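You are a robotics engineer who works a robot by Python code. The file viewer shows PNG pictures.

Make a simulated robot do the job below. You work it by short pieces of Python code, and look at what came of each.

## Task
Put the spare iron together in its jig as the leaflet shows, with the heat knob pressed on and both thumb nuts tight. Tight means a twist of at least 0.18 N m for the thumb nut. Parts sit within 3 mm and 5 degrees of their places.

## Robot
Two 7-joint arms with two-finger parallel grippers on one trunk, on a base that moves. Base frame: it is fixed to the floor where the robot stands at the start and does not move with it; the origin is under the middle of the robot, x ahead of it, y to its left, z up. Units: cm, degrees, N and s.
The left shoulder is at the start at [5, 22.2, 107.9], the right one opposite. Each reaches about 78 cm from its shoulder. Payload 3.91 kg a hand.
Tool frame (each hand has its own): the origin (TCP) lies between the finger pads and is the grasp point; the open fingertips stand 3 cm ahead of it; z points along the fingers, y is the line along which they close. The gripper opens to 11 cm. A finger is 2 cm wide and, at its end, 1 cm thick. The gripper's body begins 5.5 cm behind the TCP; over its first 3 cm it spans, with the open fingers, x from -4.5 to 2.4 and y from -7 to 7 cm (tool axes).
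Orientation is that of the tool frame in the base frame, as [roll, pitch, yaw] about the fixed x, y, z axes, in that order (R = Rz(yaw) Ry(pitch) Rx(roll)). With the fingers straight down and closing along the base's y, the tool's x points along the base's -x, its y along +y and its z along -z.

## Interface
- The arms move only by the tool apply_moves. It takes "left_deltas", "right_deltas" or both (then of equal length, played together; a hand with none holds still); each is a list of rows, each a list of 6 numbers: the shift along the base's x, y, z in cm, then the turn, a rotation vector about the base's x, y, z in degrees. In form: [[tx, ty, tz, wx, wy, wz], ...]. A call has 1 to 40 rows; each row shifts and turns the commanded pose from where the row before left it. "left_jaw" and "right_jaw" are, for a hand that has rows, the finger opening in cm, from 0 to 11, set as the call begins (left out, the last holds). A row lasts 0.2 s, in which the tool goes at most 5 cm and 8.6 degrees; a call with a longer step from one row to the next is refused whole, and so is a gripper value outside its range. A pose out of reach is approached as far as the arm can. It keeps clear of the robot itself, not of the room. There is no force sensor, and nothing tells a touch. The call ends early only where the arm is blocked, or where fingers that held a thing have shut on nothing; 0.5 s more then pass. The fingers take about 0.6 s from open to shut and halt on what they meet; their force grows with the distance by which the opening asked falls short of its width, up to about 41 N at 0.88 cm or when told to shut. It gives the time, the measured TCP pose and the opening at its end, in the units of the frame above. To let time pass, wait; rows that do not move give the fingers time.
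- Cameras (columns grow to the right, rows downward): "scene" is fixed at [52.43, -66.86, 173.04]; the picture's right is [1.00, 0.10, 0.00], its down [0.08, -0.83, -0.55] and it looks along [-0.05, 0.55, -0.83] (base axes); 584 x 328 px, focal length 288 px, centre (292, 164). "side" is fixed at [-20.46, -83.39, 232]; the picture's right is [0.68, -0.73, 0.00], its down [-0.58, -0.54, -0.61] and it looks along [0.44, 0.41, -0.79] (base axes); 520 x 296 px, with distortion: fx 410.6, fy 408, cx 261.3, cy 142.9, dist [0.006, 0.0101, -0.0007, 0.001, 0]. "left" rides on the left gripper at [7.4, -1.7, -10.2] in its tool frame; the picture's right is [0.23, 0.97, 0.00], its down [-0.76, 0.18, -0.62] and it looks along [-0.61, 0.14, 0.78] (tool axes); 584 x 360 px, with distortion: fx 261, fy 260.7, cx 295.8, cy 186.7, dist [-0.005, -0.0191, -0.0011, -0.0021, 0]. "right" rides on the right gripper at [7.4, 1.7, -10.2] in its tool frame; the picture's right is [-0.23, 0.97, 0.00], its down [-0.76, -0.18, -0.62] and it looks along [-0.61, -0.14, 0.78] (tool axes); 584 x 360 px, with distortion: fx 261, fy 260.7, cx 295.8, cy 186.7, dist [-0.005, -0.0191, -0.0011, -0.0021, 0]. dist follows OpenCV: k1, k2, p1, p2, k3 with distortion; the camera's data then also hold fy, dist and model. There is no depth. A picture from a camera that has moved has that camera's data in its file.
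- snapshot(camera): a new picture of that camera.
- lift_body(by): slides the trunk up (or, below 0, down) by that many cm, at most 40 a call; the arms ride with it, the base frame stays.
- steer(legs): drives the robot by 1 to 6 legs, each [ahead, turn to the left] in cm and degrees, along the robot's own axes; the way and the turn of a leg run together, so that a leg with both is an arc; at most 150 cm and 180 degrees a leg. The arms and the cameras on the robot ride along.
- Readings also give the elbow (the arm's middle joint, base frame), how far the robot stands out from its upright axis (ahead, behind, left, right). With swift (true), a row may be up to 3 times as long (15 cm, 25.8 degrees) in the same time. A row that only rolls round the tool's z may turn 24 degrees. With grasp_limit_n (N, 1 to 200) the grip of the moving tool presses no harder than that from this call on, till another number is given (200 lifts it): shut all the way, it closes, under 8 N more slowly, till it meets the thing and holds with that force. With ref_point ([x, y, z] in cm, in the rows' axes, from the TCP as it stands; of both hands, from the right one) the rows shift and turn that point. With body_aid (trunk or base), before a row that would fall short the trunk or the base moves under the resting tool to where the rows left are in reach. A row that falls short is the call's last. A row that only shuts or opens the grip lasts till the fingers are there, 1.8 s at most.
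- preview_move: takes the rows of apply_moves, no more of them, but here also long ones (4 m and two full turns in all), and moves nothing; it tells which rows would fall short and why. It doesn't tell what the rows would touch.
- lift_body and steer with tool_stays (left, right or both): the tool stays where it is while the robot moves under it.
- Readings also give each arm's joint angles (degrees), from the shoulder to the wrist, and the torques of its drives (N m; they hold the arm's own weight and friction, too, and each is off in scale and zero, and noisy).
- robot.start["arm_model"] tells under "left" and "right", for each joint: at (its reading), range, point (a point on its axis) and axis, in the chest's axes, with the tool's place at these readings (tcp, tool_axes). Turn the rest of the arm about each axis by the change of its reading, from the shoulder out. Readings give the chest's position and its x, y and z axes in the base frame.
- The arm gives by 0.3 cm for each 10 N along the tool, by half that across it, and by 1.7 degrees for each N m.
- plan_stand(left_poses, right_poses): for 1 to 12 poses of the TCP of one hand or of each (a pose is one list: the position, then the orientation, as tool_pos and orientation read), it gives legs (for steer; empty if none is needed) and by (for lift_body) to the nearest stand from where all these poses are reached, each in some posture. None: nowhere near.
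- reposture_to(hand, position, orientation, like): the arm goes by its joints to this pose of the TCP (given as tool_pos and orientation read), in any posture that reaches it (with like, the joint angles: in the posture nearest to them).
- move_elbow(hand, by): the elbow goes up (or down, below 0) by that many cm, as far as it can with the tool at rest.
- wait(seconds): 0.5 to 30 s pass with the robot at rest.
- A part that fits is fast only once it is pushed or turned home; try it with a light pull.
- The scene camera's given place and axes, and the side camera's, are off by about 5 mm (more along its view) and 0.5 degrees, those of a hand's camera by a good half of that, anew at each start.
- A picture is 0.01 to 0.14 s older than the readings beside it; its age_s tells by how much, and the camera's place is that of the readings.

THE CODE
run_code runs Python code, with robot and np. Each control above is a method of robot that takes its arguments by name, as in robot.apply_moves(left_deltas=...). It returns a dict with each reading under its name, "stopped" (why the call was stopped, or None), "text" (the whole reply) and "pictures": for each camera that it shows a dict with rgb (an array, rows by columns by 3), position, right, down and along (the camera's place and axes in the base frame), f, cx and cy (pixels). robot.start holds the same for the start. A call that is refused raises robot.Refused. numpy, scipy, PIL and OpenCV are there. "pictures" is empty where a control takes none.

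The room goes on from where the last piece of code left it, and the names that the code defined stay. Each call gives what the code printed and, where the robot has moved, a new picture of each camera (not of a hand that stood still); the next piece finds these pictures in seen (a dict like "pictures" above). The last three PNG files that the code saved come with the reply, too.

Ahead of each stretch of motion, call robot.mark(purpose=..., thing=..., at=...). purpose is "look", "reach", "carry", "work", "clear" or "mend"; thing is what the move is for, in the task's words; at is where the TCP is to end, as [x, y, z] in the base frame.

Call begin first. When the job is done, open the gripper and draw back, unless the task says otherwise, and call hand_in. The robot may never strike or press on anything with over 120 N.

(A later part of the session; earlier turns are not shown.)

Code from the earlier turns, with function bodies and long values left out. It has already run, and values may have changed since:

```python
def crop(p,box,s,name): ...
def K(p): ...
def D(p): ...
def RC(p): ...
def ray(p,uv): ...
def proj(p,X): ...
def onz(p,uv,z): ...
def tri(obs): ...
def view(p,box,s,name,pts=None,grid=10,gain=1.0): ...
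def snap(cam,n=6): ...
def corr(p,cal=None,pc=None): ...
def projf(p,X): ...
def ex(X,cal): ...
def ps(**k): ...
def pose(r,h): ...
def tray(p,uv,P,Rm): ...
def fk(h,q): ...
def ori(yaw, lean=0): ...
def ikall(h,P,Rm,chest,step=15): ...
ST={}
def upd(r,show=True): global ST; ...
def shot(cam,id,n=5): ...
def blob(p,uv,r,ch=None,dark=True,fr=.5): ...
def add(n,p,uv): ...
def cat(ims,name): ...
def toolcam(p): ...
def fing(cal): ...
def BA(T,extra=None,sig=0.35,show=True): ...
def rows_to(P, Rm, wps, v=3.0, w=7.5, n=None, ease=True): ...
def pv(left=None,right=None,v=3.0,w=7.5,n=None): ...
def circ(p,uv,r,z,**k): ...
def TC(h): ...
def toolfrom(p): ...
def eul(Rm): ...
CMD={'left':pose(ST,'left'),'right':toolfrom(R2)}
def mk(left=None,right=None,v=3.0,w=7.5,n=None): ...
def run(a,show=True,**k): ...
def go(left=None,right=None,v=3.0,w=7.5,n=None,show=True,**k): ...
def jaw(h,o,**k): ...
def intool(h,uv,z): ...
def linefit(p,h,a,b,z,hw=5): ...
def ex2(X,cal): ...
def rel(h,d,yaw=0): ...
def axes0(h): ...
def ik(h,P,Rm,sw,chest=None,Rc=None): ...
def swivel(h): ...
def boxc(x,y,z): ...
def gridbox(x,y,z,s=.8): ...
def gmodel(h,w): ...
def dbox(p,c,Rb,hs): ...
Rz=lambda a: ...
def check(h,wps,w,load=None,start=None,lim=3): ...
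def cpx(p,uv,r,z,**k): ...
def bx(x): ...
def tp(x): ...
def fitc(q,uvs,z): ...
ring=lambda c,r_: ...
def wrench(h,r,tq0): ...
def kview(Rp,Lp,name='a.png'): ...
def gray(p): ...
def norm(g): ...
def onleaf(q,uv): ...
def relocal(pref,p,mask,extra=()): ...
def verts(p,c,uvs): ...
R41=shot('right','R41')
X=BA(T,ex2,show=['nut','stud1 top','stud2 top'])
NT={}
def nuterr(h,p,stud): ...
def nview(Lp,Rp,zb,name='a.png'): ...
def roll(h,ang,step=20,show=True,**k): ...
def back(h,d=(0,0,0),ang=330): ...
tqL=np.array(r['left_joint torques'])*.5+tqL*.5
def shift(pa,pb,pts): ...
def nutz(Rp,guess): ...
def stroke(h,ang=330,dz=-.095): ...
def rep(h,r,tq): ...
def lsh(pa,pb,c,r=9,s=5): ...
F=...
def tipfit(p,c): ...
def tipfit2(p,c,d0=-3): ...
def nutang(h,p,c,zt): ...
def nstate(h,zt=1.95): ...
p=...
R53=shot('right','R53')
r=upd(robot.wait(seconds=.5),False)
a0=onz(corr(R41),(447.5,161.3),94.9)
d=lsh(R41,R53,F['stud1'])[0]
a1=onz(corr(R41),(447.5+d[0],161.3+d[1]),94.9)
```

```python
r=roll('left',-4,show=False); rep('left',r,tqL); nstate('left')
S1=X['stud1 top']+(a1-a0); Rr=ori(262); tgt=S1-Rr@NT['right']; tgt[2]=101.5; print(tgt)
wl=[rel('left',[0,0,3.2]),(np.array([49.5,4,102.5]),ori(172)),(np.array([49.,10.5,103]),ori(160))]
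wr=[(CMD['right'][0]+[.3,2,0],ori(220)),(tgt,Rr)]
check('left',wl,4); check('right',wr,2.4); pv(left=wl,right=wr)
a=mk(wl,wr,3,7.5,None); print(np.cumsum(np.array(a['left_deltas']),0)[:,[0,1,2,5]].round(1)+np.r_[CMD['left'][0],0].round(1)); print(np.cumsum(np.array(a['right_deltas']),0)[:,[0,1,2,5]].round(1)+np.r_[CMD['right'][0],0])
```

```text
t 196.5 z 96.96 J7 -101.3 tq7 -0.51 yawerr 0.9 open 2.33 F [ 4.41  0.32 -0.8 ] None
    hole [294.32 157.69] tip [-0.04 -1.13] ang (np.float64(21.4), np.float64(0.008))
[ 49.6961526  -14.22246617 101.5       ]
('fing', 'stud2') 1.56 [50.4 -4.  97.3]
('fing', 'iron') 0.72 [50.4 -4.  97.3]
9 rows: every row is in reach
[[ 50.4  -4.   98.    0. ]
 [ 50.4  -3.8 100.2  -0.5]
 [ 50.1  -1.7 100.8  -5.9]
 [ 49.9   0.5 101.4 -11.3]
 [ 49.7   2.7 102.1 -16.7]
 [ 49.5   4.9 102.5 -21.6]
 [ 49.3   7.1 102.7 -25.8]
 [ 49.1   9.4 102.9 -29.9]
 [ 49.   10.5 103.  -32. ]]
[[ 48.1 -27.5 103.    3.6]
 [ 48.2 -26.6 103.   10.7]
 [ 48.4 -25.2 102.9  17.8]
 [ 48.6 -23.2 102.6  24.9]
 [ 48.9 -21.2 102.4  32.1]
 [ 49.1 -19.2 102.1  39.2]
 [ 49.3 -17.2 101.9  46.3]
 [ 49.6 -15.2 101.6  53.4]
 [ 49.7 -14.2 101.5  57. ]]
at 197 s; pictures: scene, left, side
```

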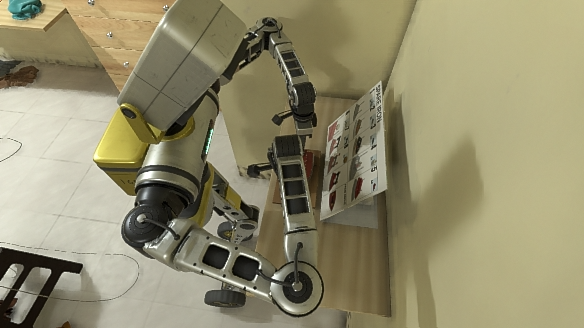

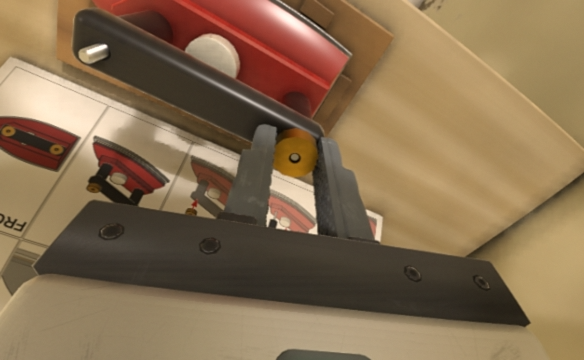

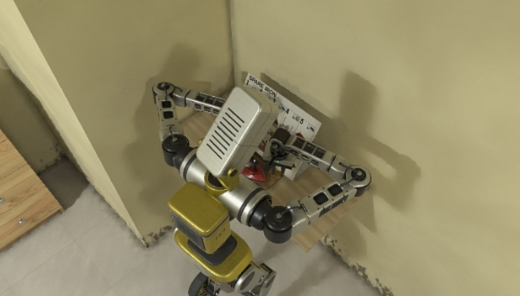

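```python
robot.mark(purpose='clear',thing='thumb nut',at=[49,10.5,103])
r=jaw('left',4.5,show=False); rep('left',r,tqL); L54=nstate('left')
robot.mark(purpose='carry',thing='thumb nut',at=[49.7,-14.2,97.7])
r=go(left=wl,right=wr)
L55=shot('left','L55'); R55=shot('right','R55')
a=view(R55,(250,90,330,190),8,'a.png',gain=1.4,pts=projf(corr(R55),S1[None])); uv=projf(corr(L55),S1[None])[0].round().astype(int); print(uv)
b=view(L55,(max(0,uv[0]-35),uv[1]-35,max(0,uv[0]-35)+70,uv[1]+35),11,'a.png',gain=1.3,pts=projf(corr(L55),S1[None])); cat([a,b],'a.png')
```

```text
t 197.1 z 97.01 J7 -102.2 tq7 -0.11 yawerr -0.1 open 4.56 F [ 1.85 -3.04 -0.48] None
    hole [296.4  158.97] tip [-0.02 -1.03] ang (np.float64(18.2), np.float64(0.01))
t 199.4 left [48.95, 10.65, 103.13] [-179.7, -0.2, 160.1] open 4.56 err [-0.05  0.15  0.13] [-0.21  0.29  0.1 ] elb [24.22, 25.29, 119.57] 
    q [89.5, 84.7, -83.8, 123.1, -86.5, 94.9, -165.1] tq [6.32, 0.28, 5.24, -0.78, -0.08, 0.14, -0.04] chest z 119.3
t 199.4 right [49.81, -14.25, 101.4] [179.9, -0.3, -97.7] open 2.38 err [ 0.11 -0.03 -0.1 ] [-0.28  0.14  0.3 ] elb [53.43, -42.84, 119.24] 
    q [89.2, -3.6, -87.4, 94.3, -90.5, 92.8, -160.7] tq [13.45, -0.64, 5.99, 0.27, 0.0, 0.01, -0.04] chest z 119.3
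[  3 155]
at 199 s; pictures: scene, right, left, side, a.png
```

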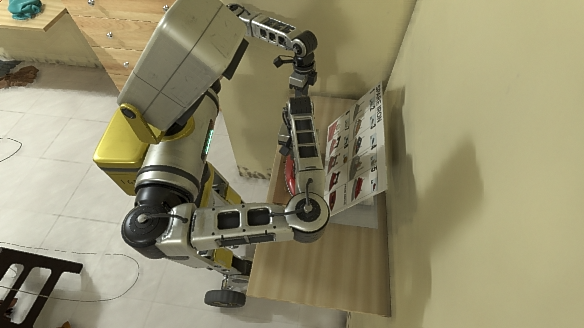

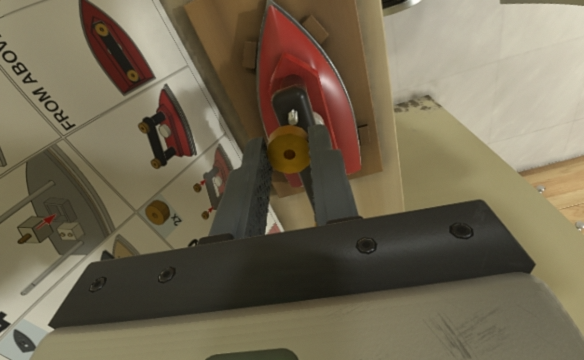

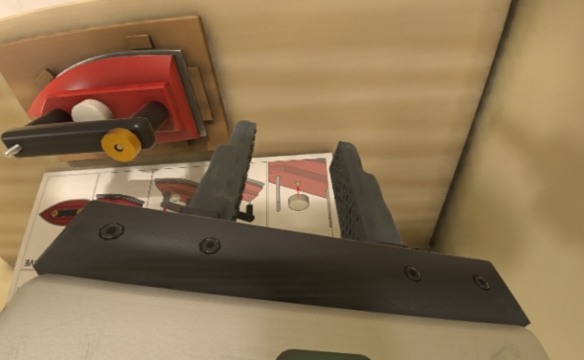

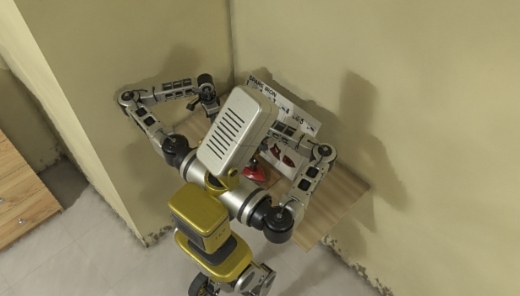

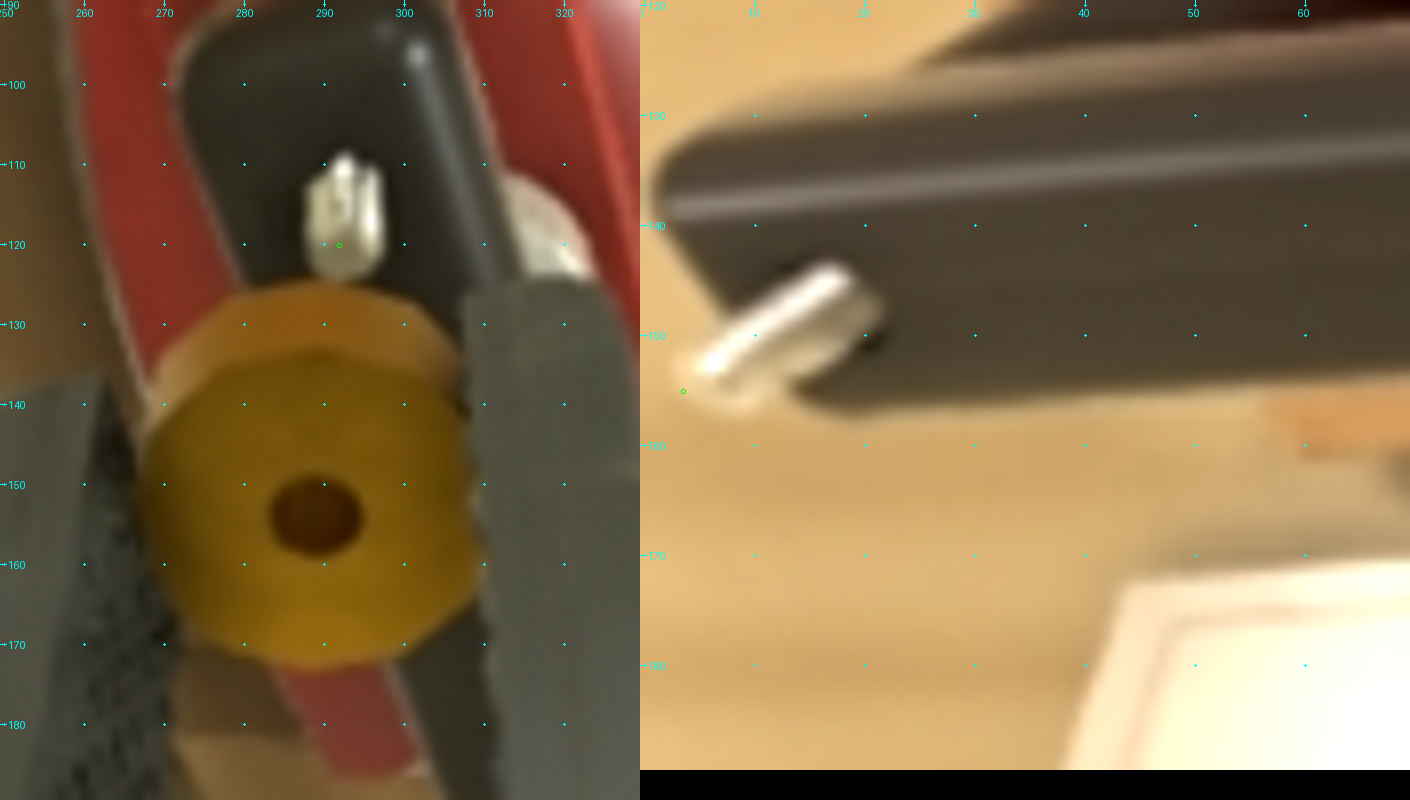

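```python
view(R55,(277,103,307,133),28,'a.png',gain=1.1,grid=5,pts=projf(corr(R55),ring(S1,.2)))
Pa,Ra=toolfrom(R55); print(Pa,R55['tool'][0])
for uv in((292.3,120.9),(292.2,121.3)):
    s=onz(corr(R55),uv,94.9); print(s, s-(Pa+Ra@(NT['right']+[0,0,1.1])), intool('right',uv,6.5))
print(blob(R55,(289,154),8,ch=[1,0,-1]), projf(TC('right'),NT['right'][None]))
tqR=np.array(ST['right_joint torques'])
```

```text
[ 49.85156671 -14.22535388 101.52117921] [ 49.81 -14.25 101.4 ]
[ 49.70319513 -14.1175517   94.9       ] [-0.1583147   0.07216407 -3.24610034] [-0.04861803  0.16971447  6.5       ]
[ 49.72031562 -14.09269297  94.9       ] [-0.14119421  0.0970228  -3.24610034] [-0.07540669  0.15621047  6.5       ]
(np.float64(289.03), np.float64(154.02)) [[288.98 154.05]]
at 199 s; pictures: a.png
```

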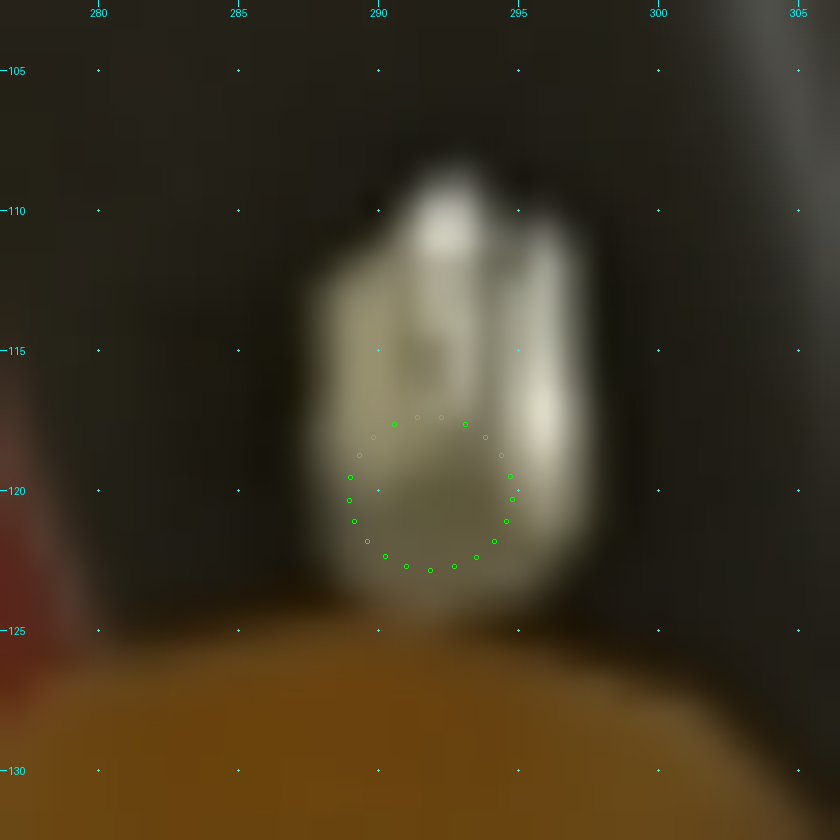

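```python
P0=CMD['right'][0]
r=go(right=[(np.r_[P0[:2]+[-.12,.07],99.2],ori(267)),(np.r_[P0[:2]+[-.12,.07],98.25],ori(267))],v=.9); rep('right',r,tqR)
L56=shot('left','L56'); R56=shot('right','R56')
def fview(Rp,Lp):
    a=view(Rp,(240,85,340,200),7,'a.png',gain=1.5); b=view(Lp,(0,120,70,190),11,'a.png',gain=1.3); cat([a,b],'a.png')
fview(R56,L56); print(blob(R56,(289,154),8,ch=[1,0,-1]))
```

```text
t 200.9 right [49.59, -14.15, 98.2] [179.9, -0.2, -93.1] open 2.38 err [ 0.01  0.   -0.05] [-0.19  0.11 -0.1 ] elb [53.23, -42.75, 117.82] 
    q [86.3, -3.8, -90.9, 94.1, -93.7, 89.8, -165.4] tq [12.74, -0.91, 5.96, 0.22, -0.08, 0.03, -0.03] chest z 119.3
t 200.9 z 98.2 J7 -165.4 tq7 -0.03 yawerr -0.1 open 2.38 F [ 0.06 -0.74  0.75] None
(np.float64(289.0), np.float64(154.03))
at 201 s; pictures: scene, right, side, a.png
```

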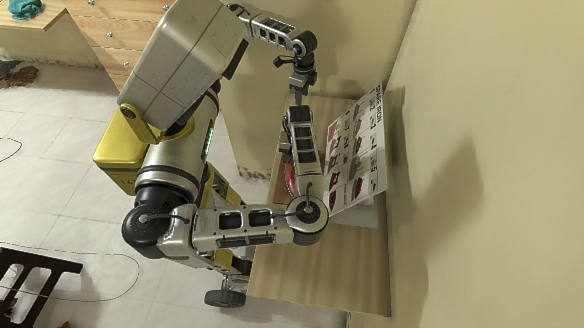

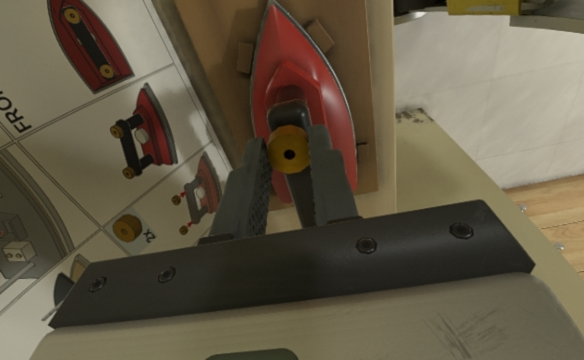

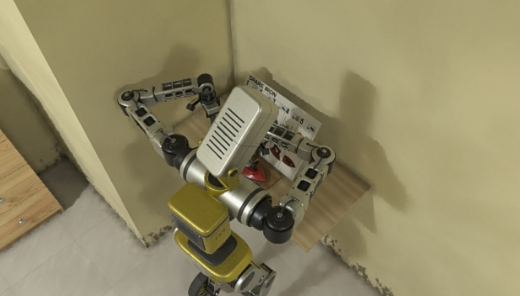

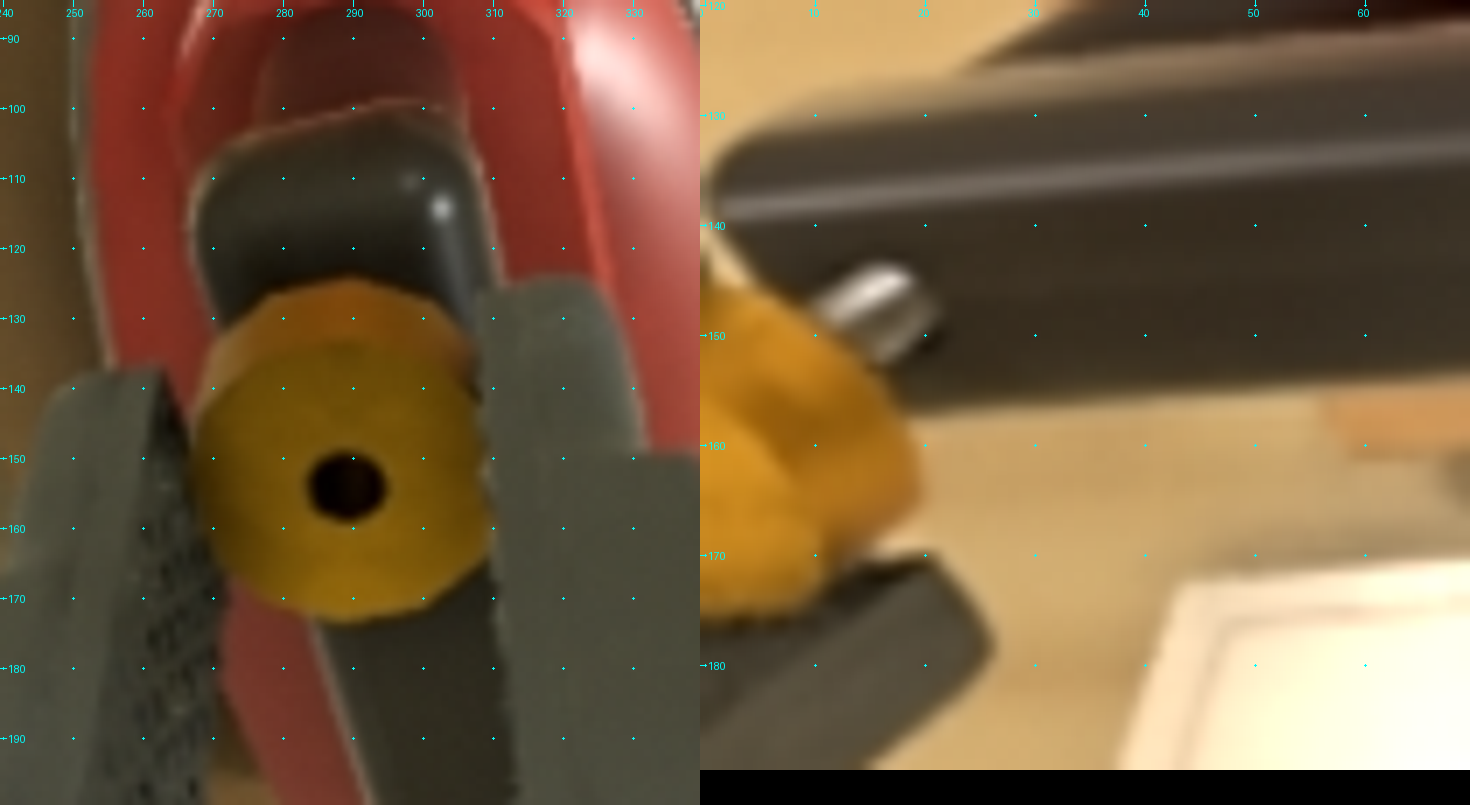

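```python
tqR=(tqR+np.array(ST['right_joint torques']))/2
r=go(right=[rel('right',[.02,0,-.7])],v=.35); rep('right',r,tqR)
L57=shot('left','L57'); R57=shot('right','R57'); fview(R57,L57); print(tipfit2(R57,(289,154),-5.5))
```

```text
t 201.8 right [49.71, -14.24, 97.6] [179.9, -0.1, -93.1] open 2.37 err [ 0.11 -0.09  0.05] [-0.09  0.11 -0.1 ] elb [53.74, -42.91, 117.25] 
    q [85.8, -3.8, -91.4, 94.1, -94.3, 89.3, -165.3] tq [12.07, -0.41, 5.12, 0.89, 0.1, -0.01, 0.01] chest z 119.41
t 201.8 z 97.6 J7 -165.3 tq7 0.01 yawerr -0.1 open 2.37 F [1.7  1.98 2.73] None
(array([289.02, 153.93]), array([ 1.37, -5.81]), array([5.61, 1.1 ]))
at 202 s; pictures: scene, right, side, a.png
```

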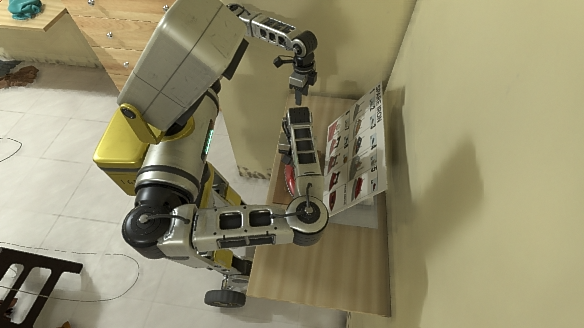

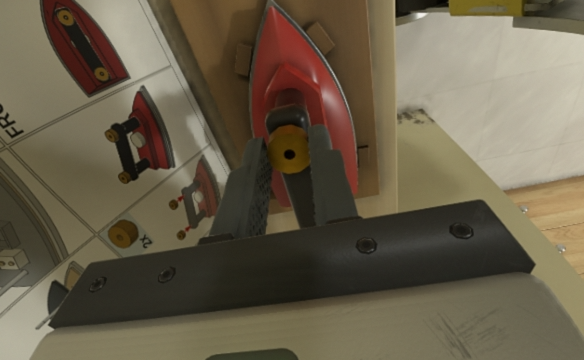

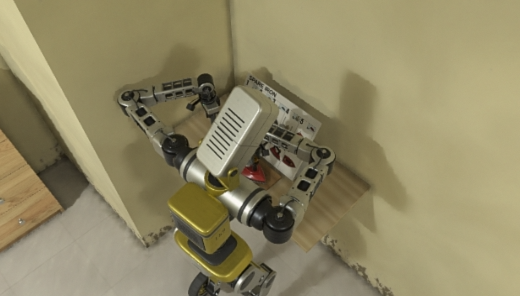

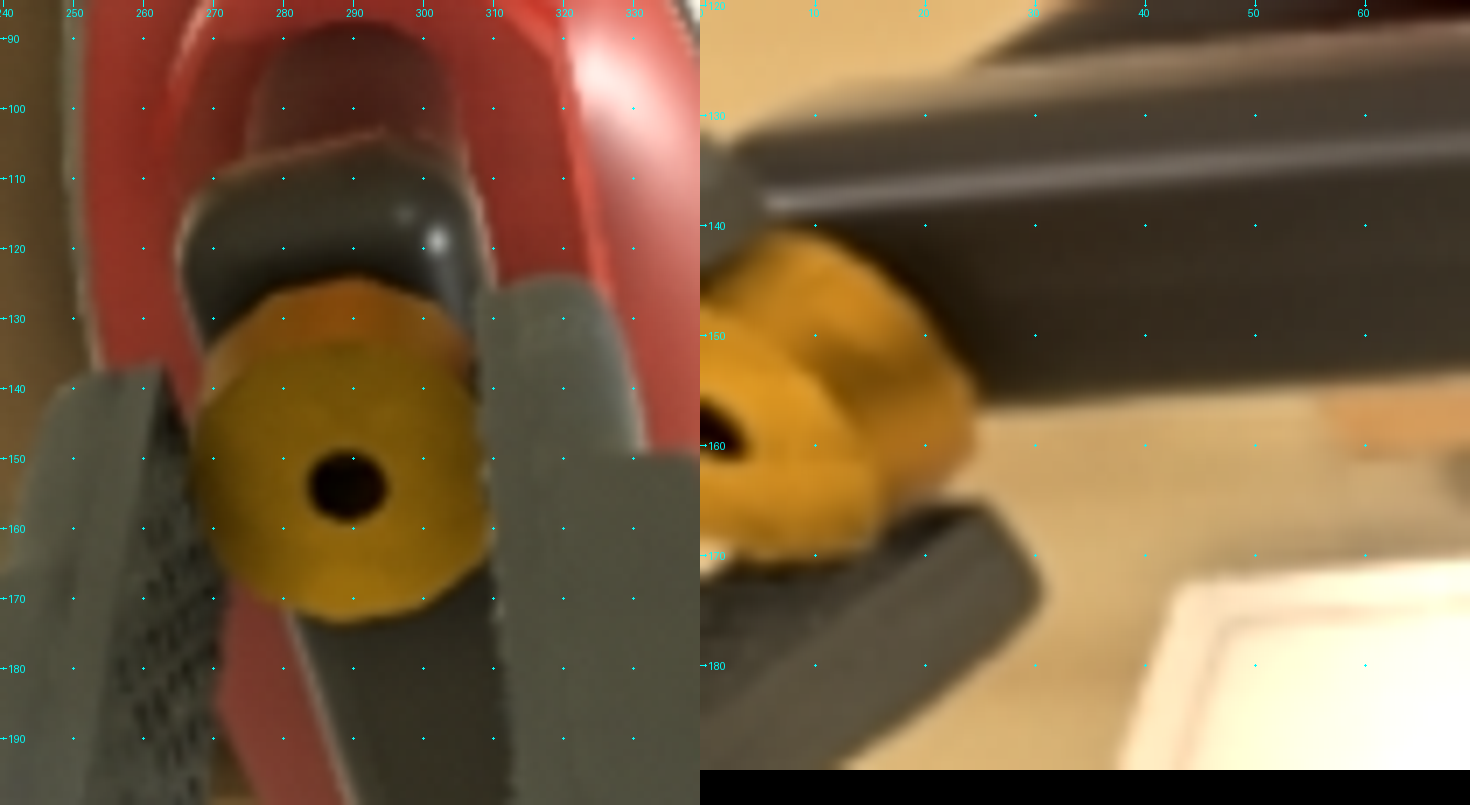

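```python
robot.mark(purpose='work',thing='thumb nut',at=[49.65,-14.2,97.1])
r=stroke('right',330,-.15); rep('right',r,tqR)
L58=shot('left','L58'); R58=shot('right','R58'); fview(R58,L58); t=tipfit2(R58,(289,154),-4.5); print(t,nutang('right',R58,t[0],2.27),nutang('right',R57,t[0],2.27)); print(r['right_tool_pos'],CMD['right'][0])
```

```text
t 205.3 z 97.49 J7 162.6 tq7 -0.07 yawerr 0.0 open 2.31 F [4.68 0.38 2.77] None
(array([289.02, 153.8 ]), array([ 0.86, -4.02]), array([5.65, 1.05])) (np.float64(17.2), np.float64(0.013)) (np.float64(17.3), np.float64(0.01))
[49.71, -14.2, 97.49] [ 49.5961526  -14.15246617  97.4       ]
at 205 s; pictures: scene, right, side, a.png
```

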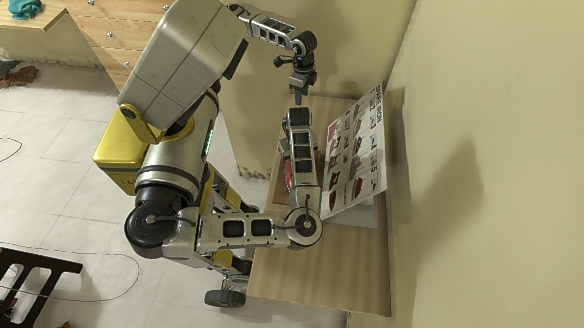

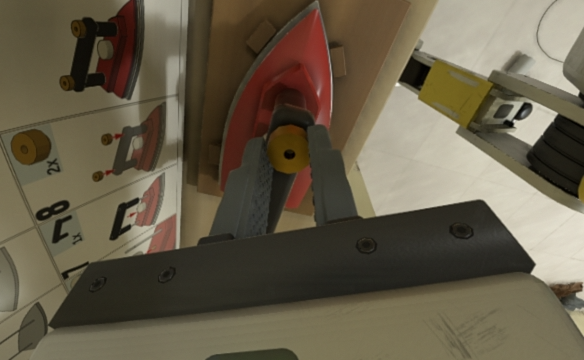

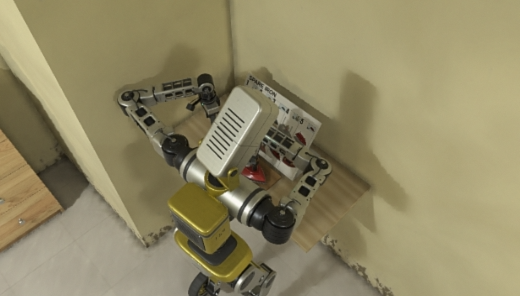

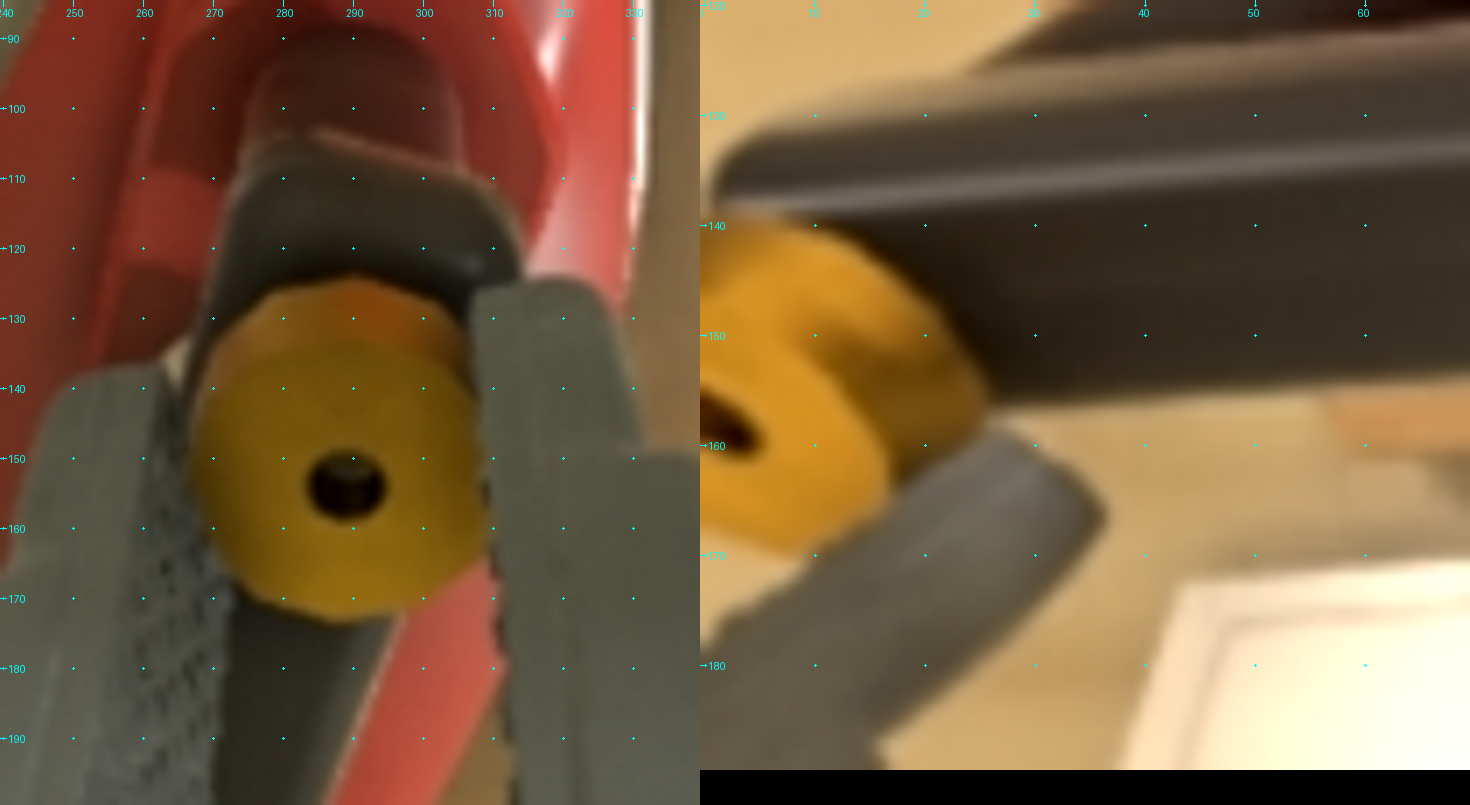

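```python
def rback(h,ang=330,**k):
    n=int(np.ceil(ang/23.9)); return run({h+'_deltas':[[0]*6]+[[0,0,0,0,0,ang/n]]*n},False,**{h+'_jaw':3.8},**k)
def rstate(d0=-2):
    p=shot('right','Rs',5); t=tipfit2(p,(289,154),d0); print('    hole',t[0],'tip',t[1],'ang',nutang('right',p,t[0],2.25)); return p,t
for i in range(2):
    r=rback('right'); rep('right',r,tqR); p,t=rstate(-4+i)
    if r['stopped'] or np.linalg.norm(t[0]-[289,154])>4: print('check'); break
    r=jaw('right',0,grasp_limit_n=20,show=False)
    r=stroke('right',330,-.11); rep('right',r,tqR); p,t=rstate(-3+i)
    if r['stopped'] or r['right_joint torques'][6]>.15: break
L59=shot('left','L59'); fview(p,L59)
```

```text
t 209.1 z 97.49 J7 -165.4 tq7 -0.14 yawerr -0.0 open 3.82 F [0.06 1.1  0.02] None
    hole [289.21 153.47] tip [ 0.21 -4.23] ang (np.float64(20.4), np.float64(0.013))
t 213.5 z 97.38 J7 162.8 tq7 -0.05 yawerr 0.0 open 2.48 F [ 3.89  0.11 -0.27] None
    hole [288.64 153.76] tip [ 0.94 -3.27] ang (np.float64(19.8), np.float64(0.016))
t 217.3 z 97.34 J7 -165.2 tq7 -0.15 yawerr 0.0 open 3.8 F [-0.16  0.82  0.39] None
    hole [288.28 154.93] tip [ 0.17 -3.31] ang (np.float64(19.9), np.float64(0.012))
t 221.7 z 97.26 J7 162.8 tq7 -0.06 yawerr -0.1 open 2.5 F [4.22 0.55 0.12] None
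    hole [288.93 155.04] tip [ 0.1  -2.46] ang (np.float64(20.1), np.float64(0.012))
at 222 s; pictures: scene, right, side, a.png
```

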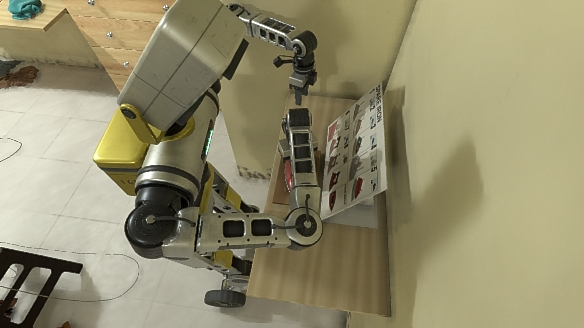

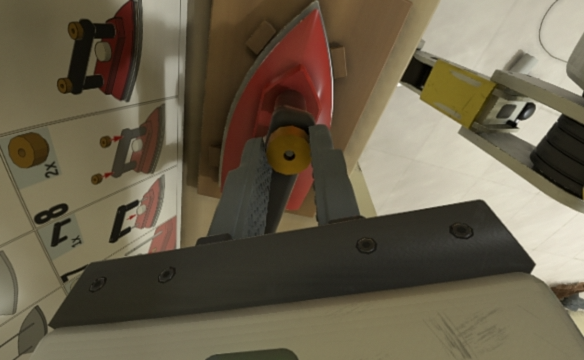

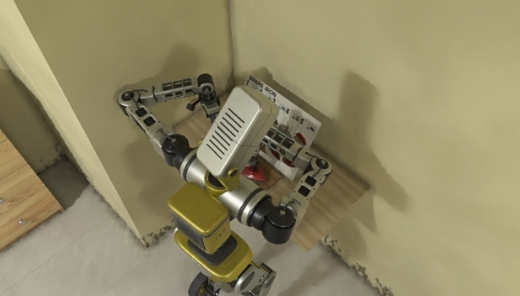

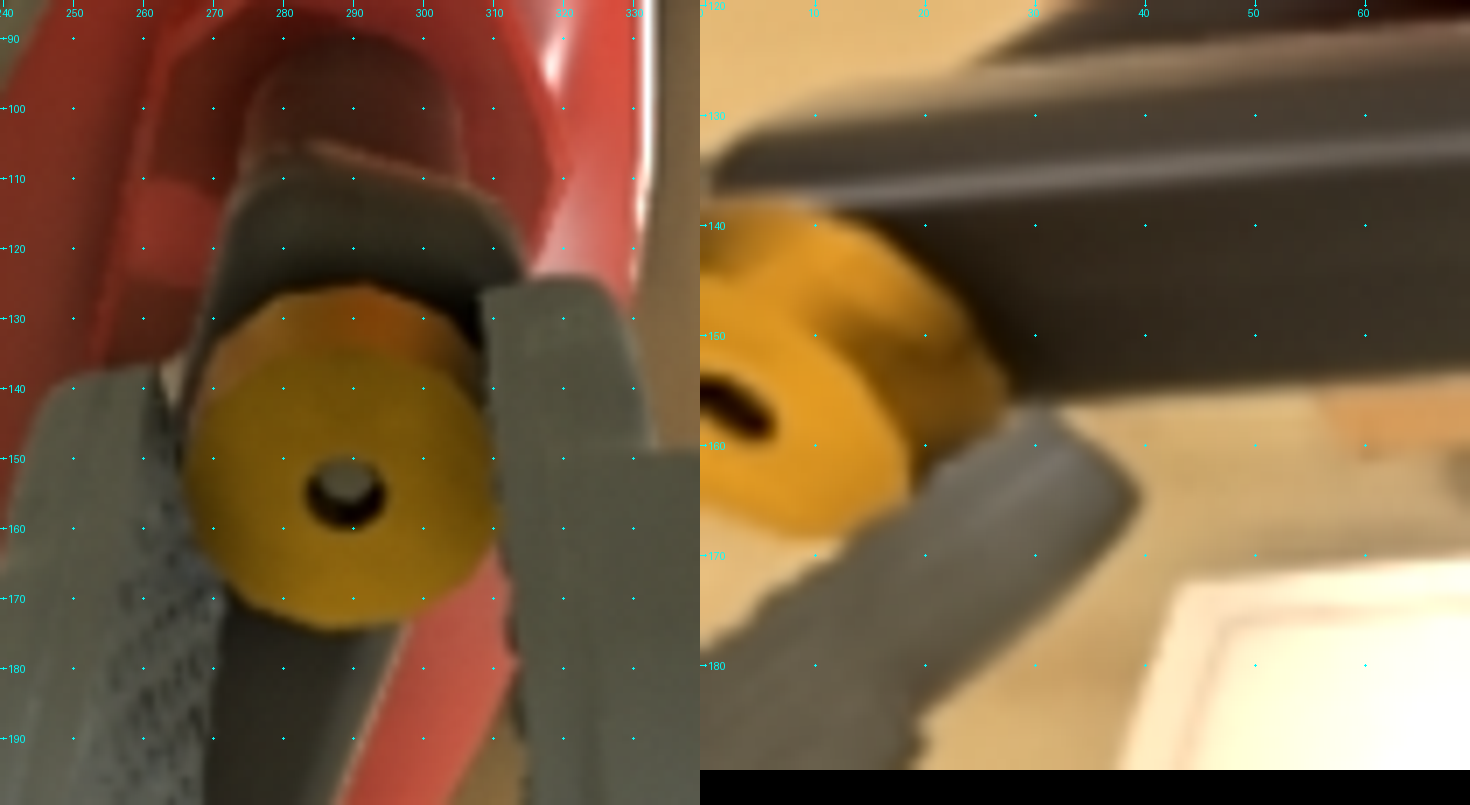

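```python
r=rback('right'); rep('right',r,tqR)
r=jaw('right',0,grasp_limit_n=20,show=False)
r=stroke('right',330,-.09); rep('right',r,tqR); p,t=rstate(-1.5)
if not r['stopped']:
    r=rback('right'); rep('right',r,tqR); p,t=rstate(-1.5)
L60=shot('left','L60'); fview(p,L60)
```

```text
t 225.4 z 97.28 J7 -165.7 tq7 -0.11 yawerr 0.5 open 3.8 F [-0.46  1.36 -0.1 ] None
t 229.8 z 97.15 J7 162.5 tq7 -0.09 yawerr -0.1 open 2.36 F [ 3.32 -0.57 -0.44] None
    hole [288.88 155.47] tip [ 0.23 -1.43] ang (np.float64(20.8), np.float64(0.013))
t 233.5 z 97.04 J7 -165.2 tq7 -0.02 yawerr 0.2 open 3.88 F [0.04 1.88 0.27] None
    hole [287.37 154.3 ] tip [ 0.07 -1.41] ang (np.float64(20.9), np.float64(0.014))
at 233 s; pictures: scene, right, side, a.png
```

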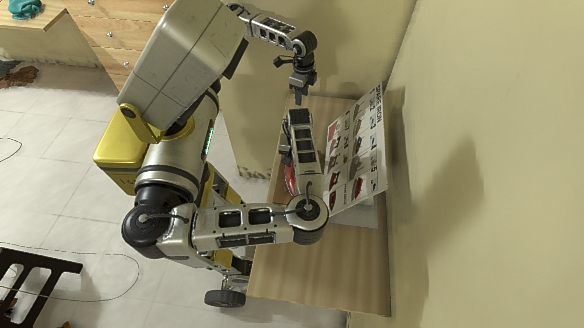

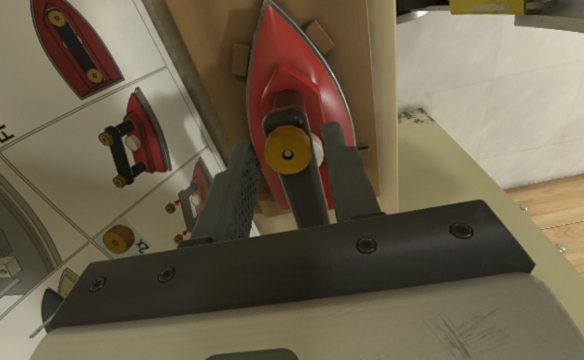

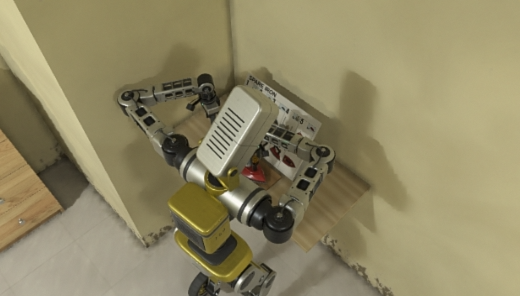

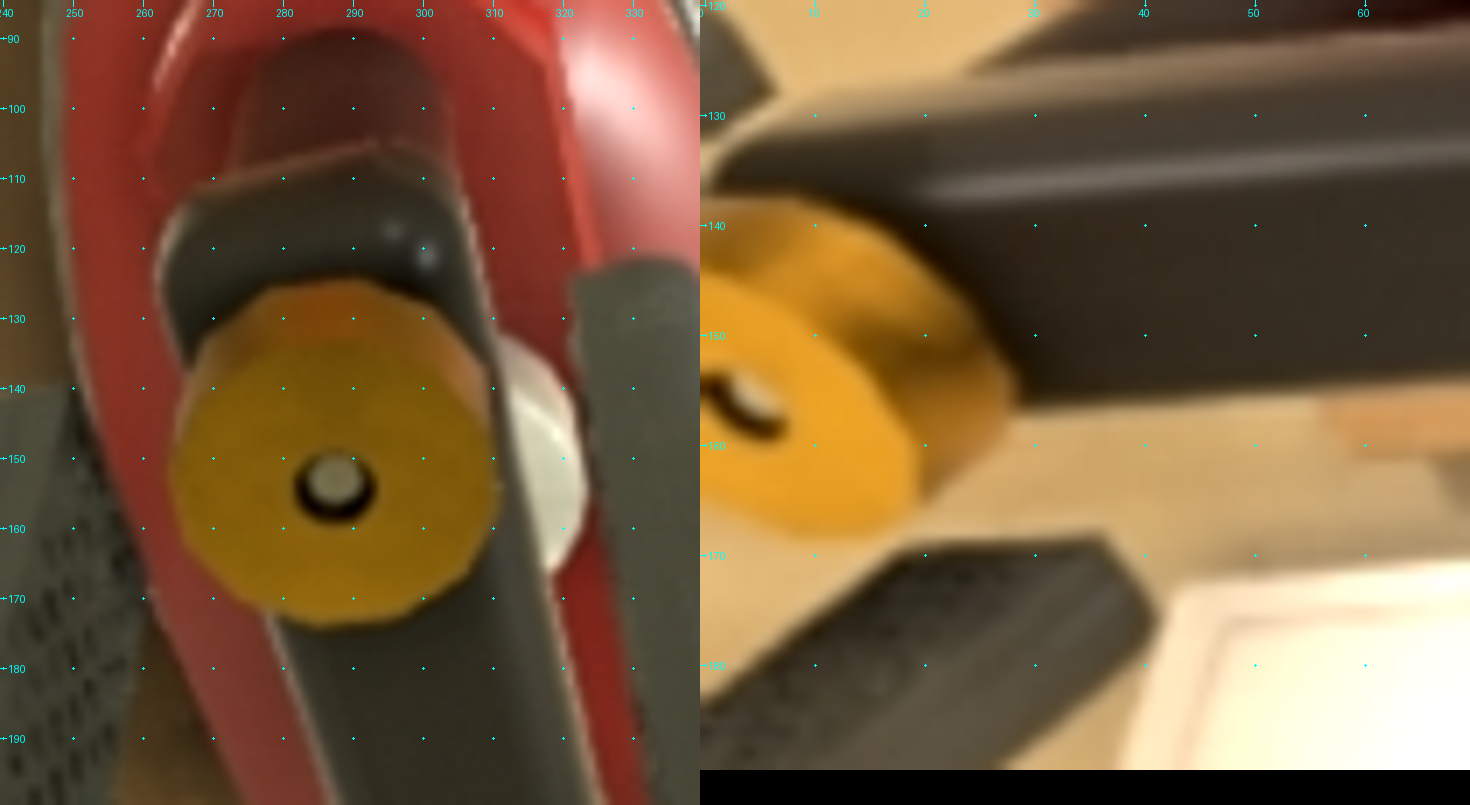

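```python
r=jaw('right',0,grasp_limit_n=25,show=False); rep('right',r,tqR)
r=roll('right',-70,24,show=False); rep('right',r,tqR); p,t=rstate(-1.2); a0_=nutang('right',p,t[0],2.25)[0]
for i in range(10):
    if r['stopped'] or r['right_joint torques'][6]>.1: break
    r=roll('right',-20,show=False); rep('right',r,tqR); p,t=rstate(-1.2)
    if abs((nutang('right',p,t[0],2.25)[0]-a0_+15)%30-15)>4: break
L61=shot('left','L61'); fview(p,L61)
```

```text
t 234.2 z 97.03 J7 -165.2 tq7 -0.09 yawerr 0.2 open 2.49 F [1.24 0.78 0.01] None
t 235.3 z 97.02 J7 -95.4 tq7 -0.14 yawerr 0.0 open 2.47 F [0.58 0.53 0.38] None
    hole [288.51 154.51] tip [ 0.09 -1.24] ang (np.float64(22.6), np.float64(0.009))
t 236.0 z 97.01 J7 -75.2 tq7 -0.03 yawerr -0.2 open 2.46 F [4.54 2.88 0.1 ] None
    hole [288.53 154.51] tip [ 0.12 -1.17] ang (np.float64(21.0), np.float64(0.011))
t 236.5 z 97.01 J7 -55.5 tq7 0.02 yawerr 0.1 open 2.46 F [ 2.83  1.31 -0.05] None
    hole [288.62 154.68] tip [ 0.01 -1.06] ang (np.float64(21.9), np.float64(0.01))
t 237.3 z 97.16 J7 -35.5 tq7 -0.01 yawerr 0.0 open 2.36 F [ 0.31  2.78 -3.07] None
    hole [289.33 156.84] tip [ 0.05 -1.17] ang (np.float64(7.9), np.float64(0.012))
at 237 s; pictures: scene, right, side, a.png
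```

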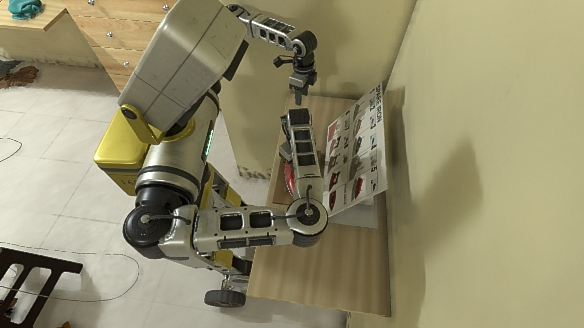

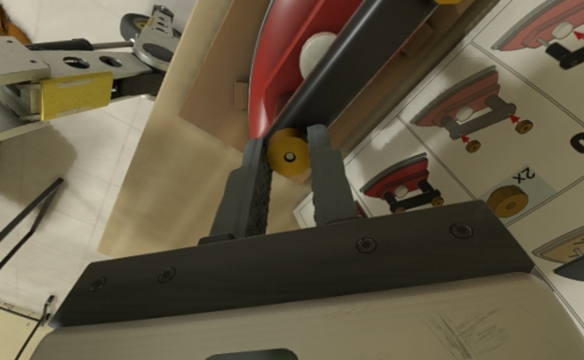

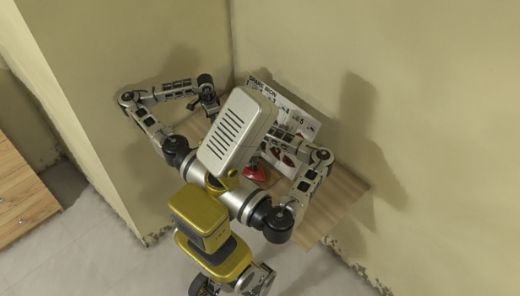

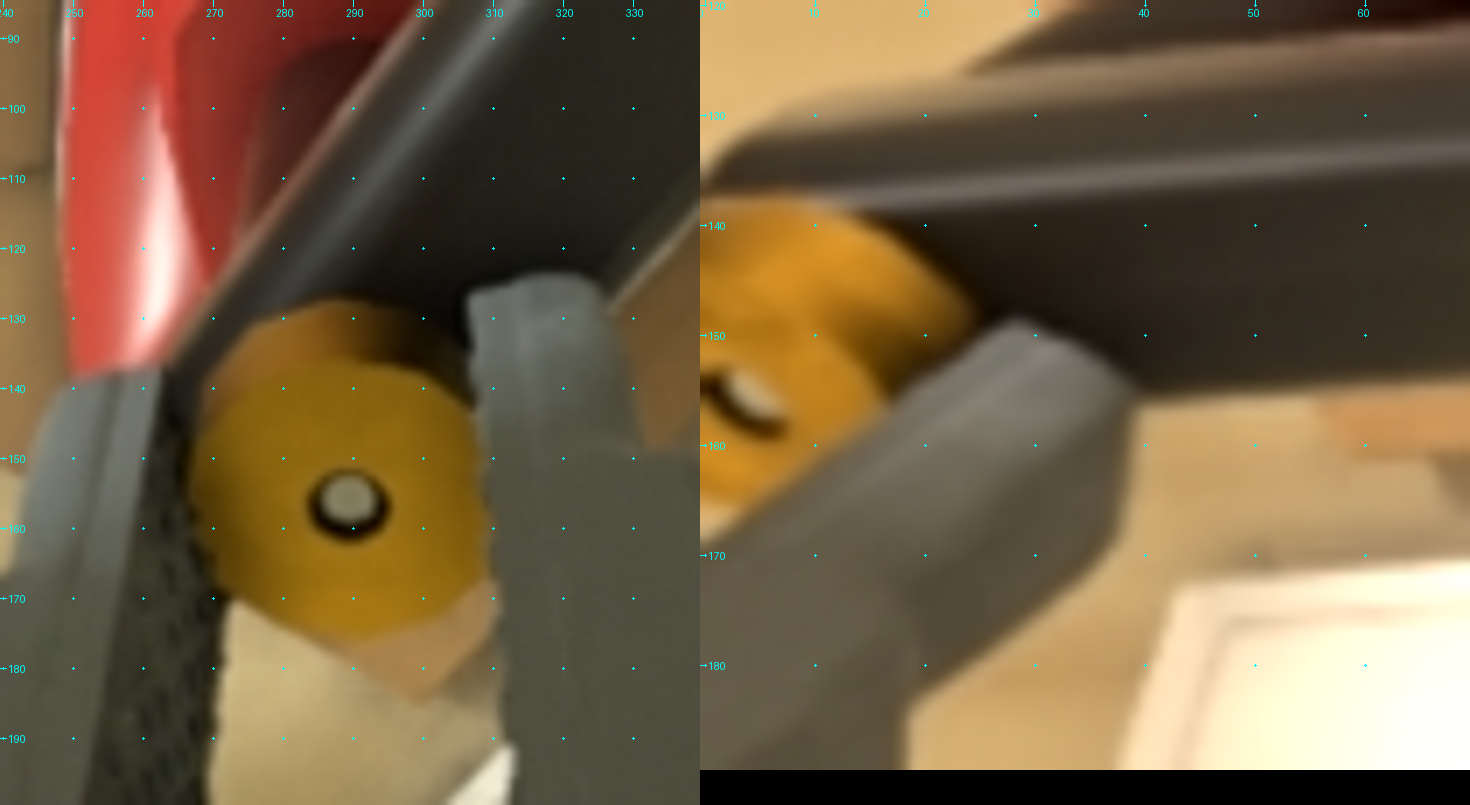

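```python
for i in range(4):
    r=roll('right',-5,show=False); rep('right',r,tqR); p=shot('right','Rs',5); t=tipfit2(p,(289,157),-1); print('   ',t[:2],nutang('right',p,t[0],2.2))
    if r['stopped'] or r['right_joint torques'][6]>.28: break
L62=shot('left','L62'); fview(p,L62)
```

```text
t 237.8 z 97.16 J7 -30.8 tq7 0.06 yawerr 0.3 open 2.36 F [-0.03  2.03 -3.65] None
    (array([289.31, 156.82]), array([ 0.08, -1.14])) (np.float64(7.0), np.float64(0.017))
t 238.4 z 97.16 J7 -25.7 tq7 0.07 yawerr 0.1 open 2.36 F [-0.63  3.25 -0.41] None
    (array([289.18, 156.77]), array([ 0.22, -1.06])) (np.float64(5.6), np.float64(0.012))
t 238.9 z 97.16 J7 -20.7 tq7 0.12 yawerr 0.0 open 2.36 F [-0.55  3.3  -0.58] None
    (array([289.26, 156.82]), array([ 0.1 , -1.11])) (np.float64(5.2), np.float64(0.02))
t 239.3 z 97.16 J7 -16.3 tq7 0.18 yawerr 0.7 open 2.36 F [-0.69  0.28 -0.1 ] None
    (array([289.27, 156.81]), array([ 0.11, -1.1 ])) (np.float64(4.4), np.float64(0.015))
at 239 s; pictures: scene, right, side, a.png
```

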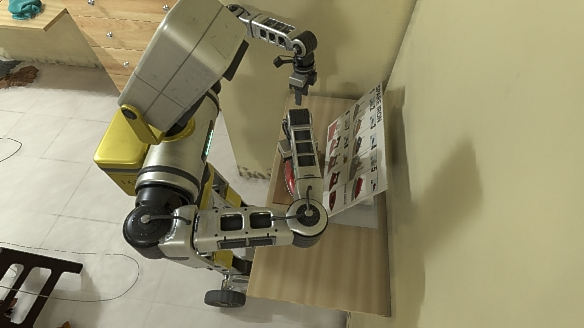

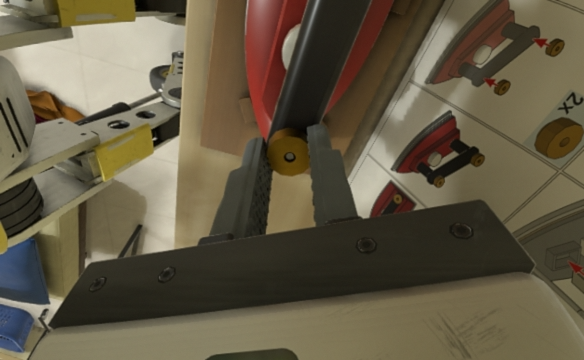

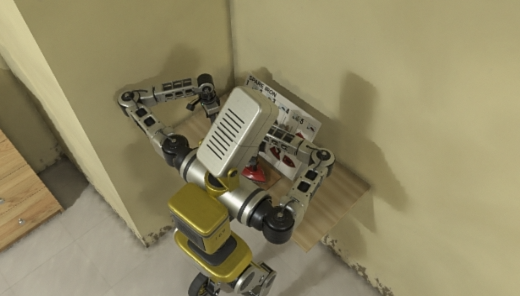

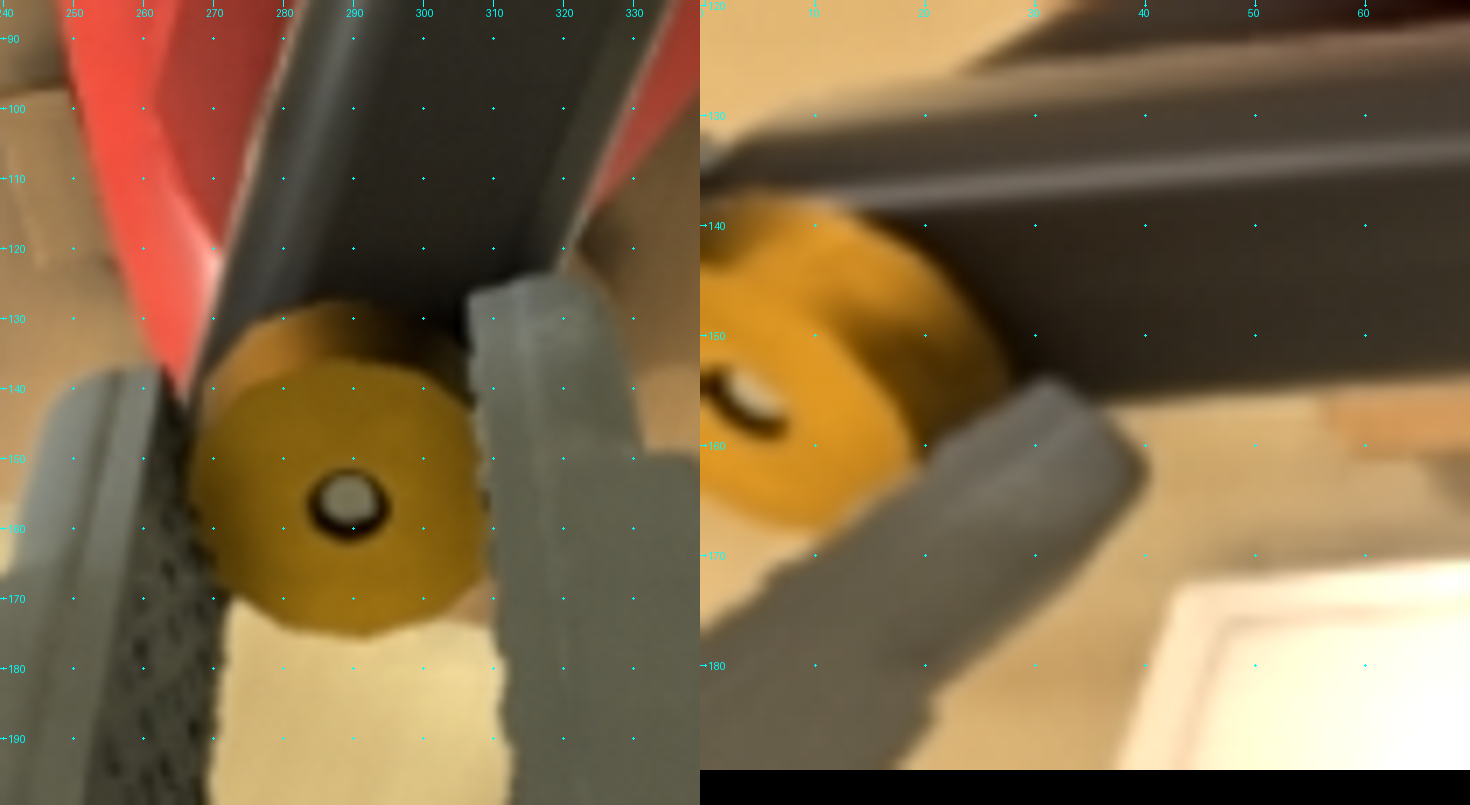

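```python
r=roll('right',-14,7,show=False); rep('right',r,tqR); p=shot('right','Rs',5); t=tipfit2(p,(289,157),-1); print('   ',t[:2],nutang('right',p,t[0],2.2))
r=upd(robot.wait(seconds=.5),False); rep('right',r,tqR)
print(CMD['right'][0], r['right_orientation'])
yaw0=np.degrees(np.arctan2(CMD['right'][1][1,0],CMD['right'][1][0,0])); print(yaw0)
wr=[rel('right',[0,0,3.5]),(np.array([48.,-30,104]),ori(yaw0+45))]
check('right',wr,4.5); pv(right=wr)
```

```text
t 240.1 z 97.12 J7 -2.3 tq7 0.31 yawerr 0.6 open 2.36 F [ 2.17  4.56 -0.48] None
    (array([289.16, 156.45]), array([ 0.07, -0.97])) (np.float64(2.6), np.float64(0.011))
t 240.6 z 97.12 J7 -2.0 tq7 0.25 yawerr 0.5 open 2.36 F [ 1.56  4.3  -0.51] None
[ 49.5961526  -14.15246617  97.09      ] [-180.0, -0.3, 103.5]
102.99999999999999
('fing', 'stud1') 1.81 [ 49.6 -14.2  97.4]
('fing', 'iron') 0.97 [ 49.6 -14.2  97.4]
9 rows: every row is in reach
at 241 s; pictures: scene, right, side
```

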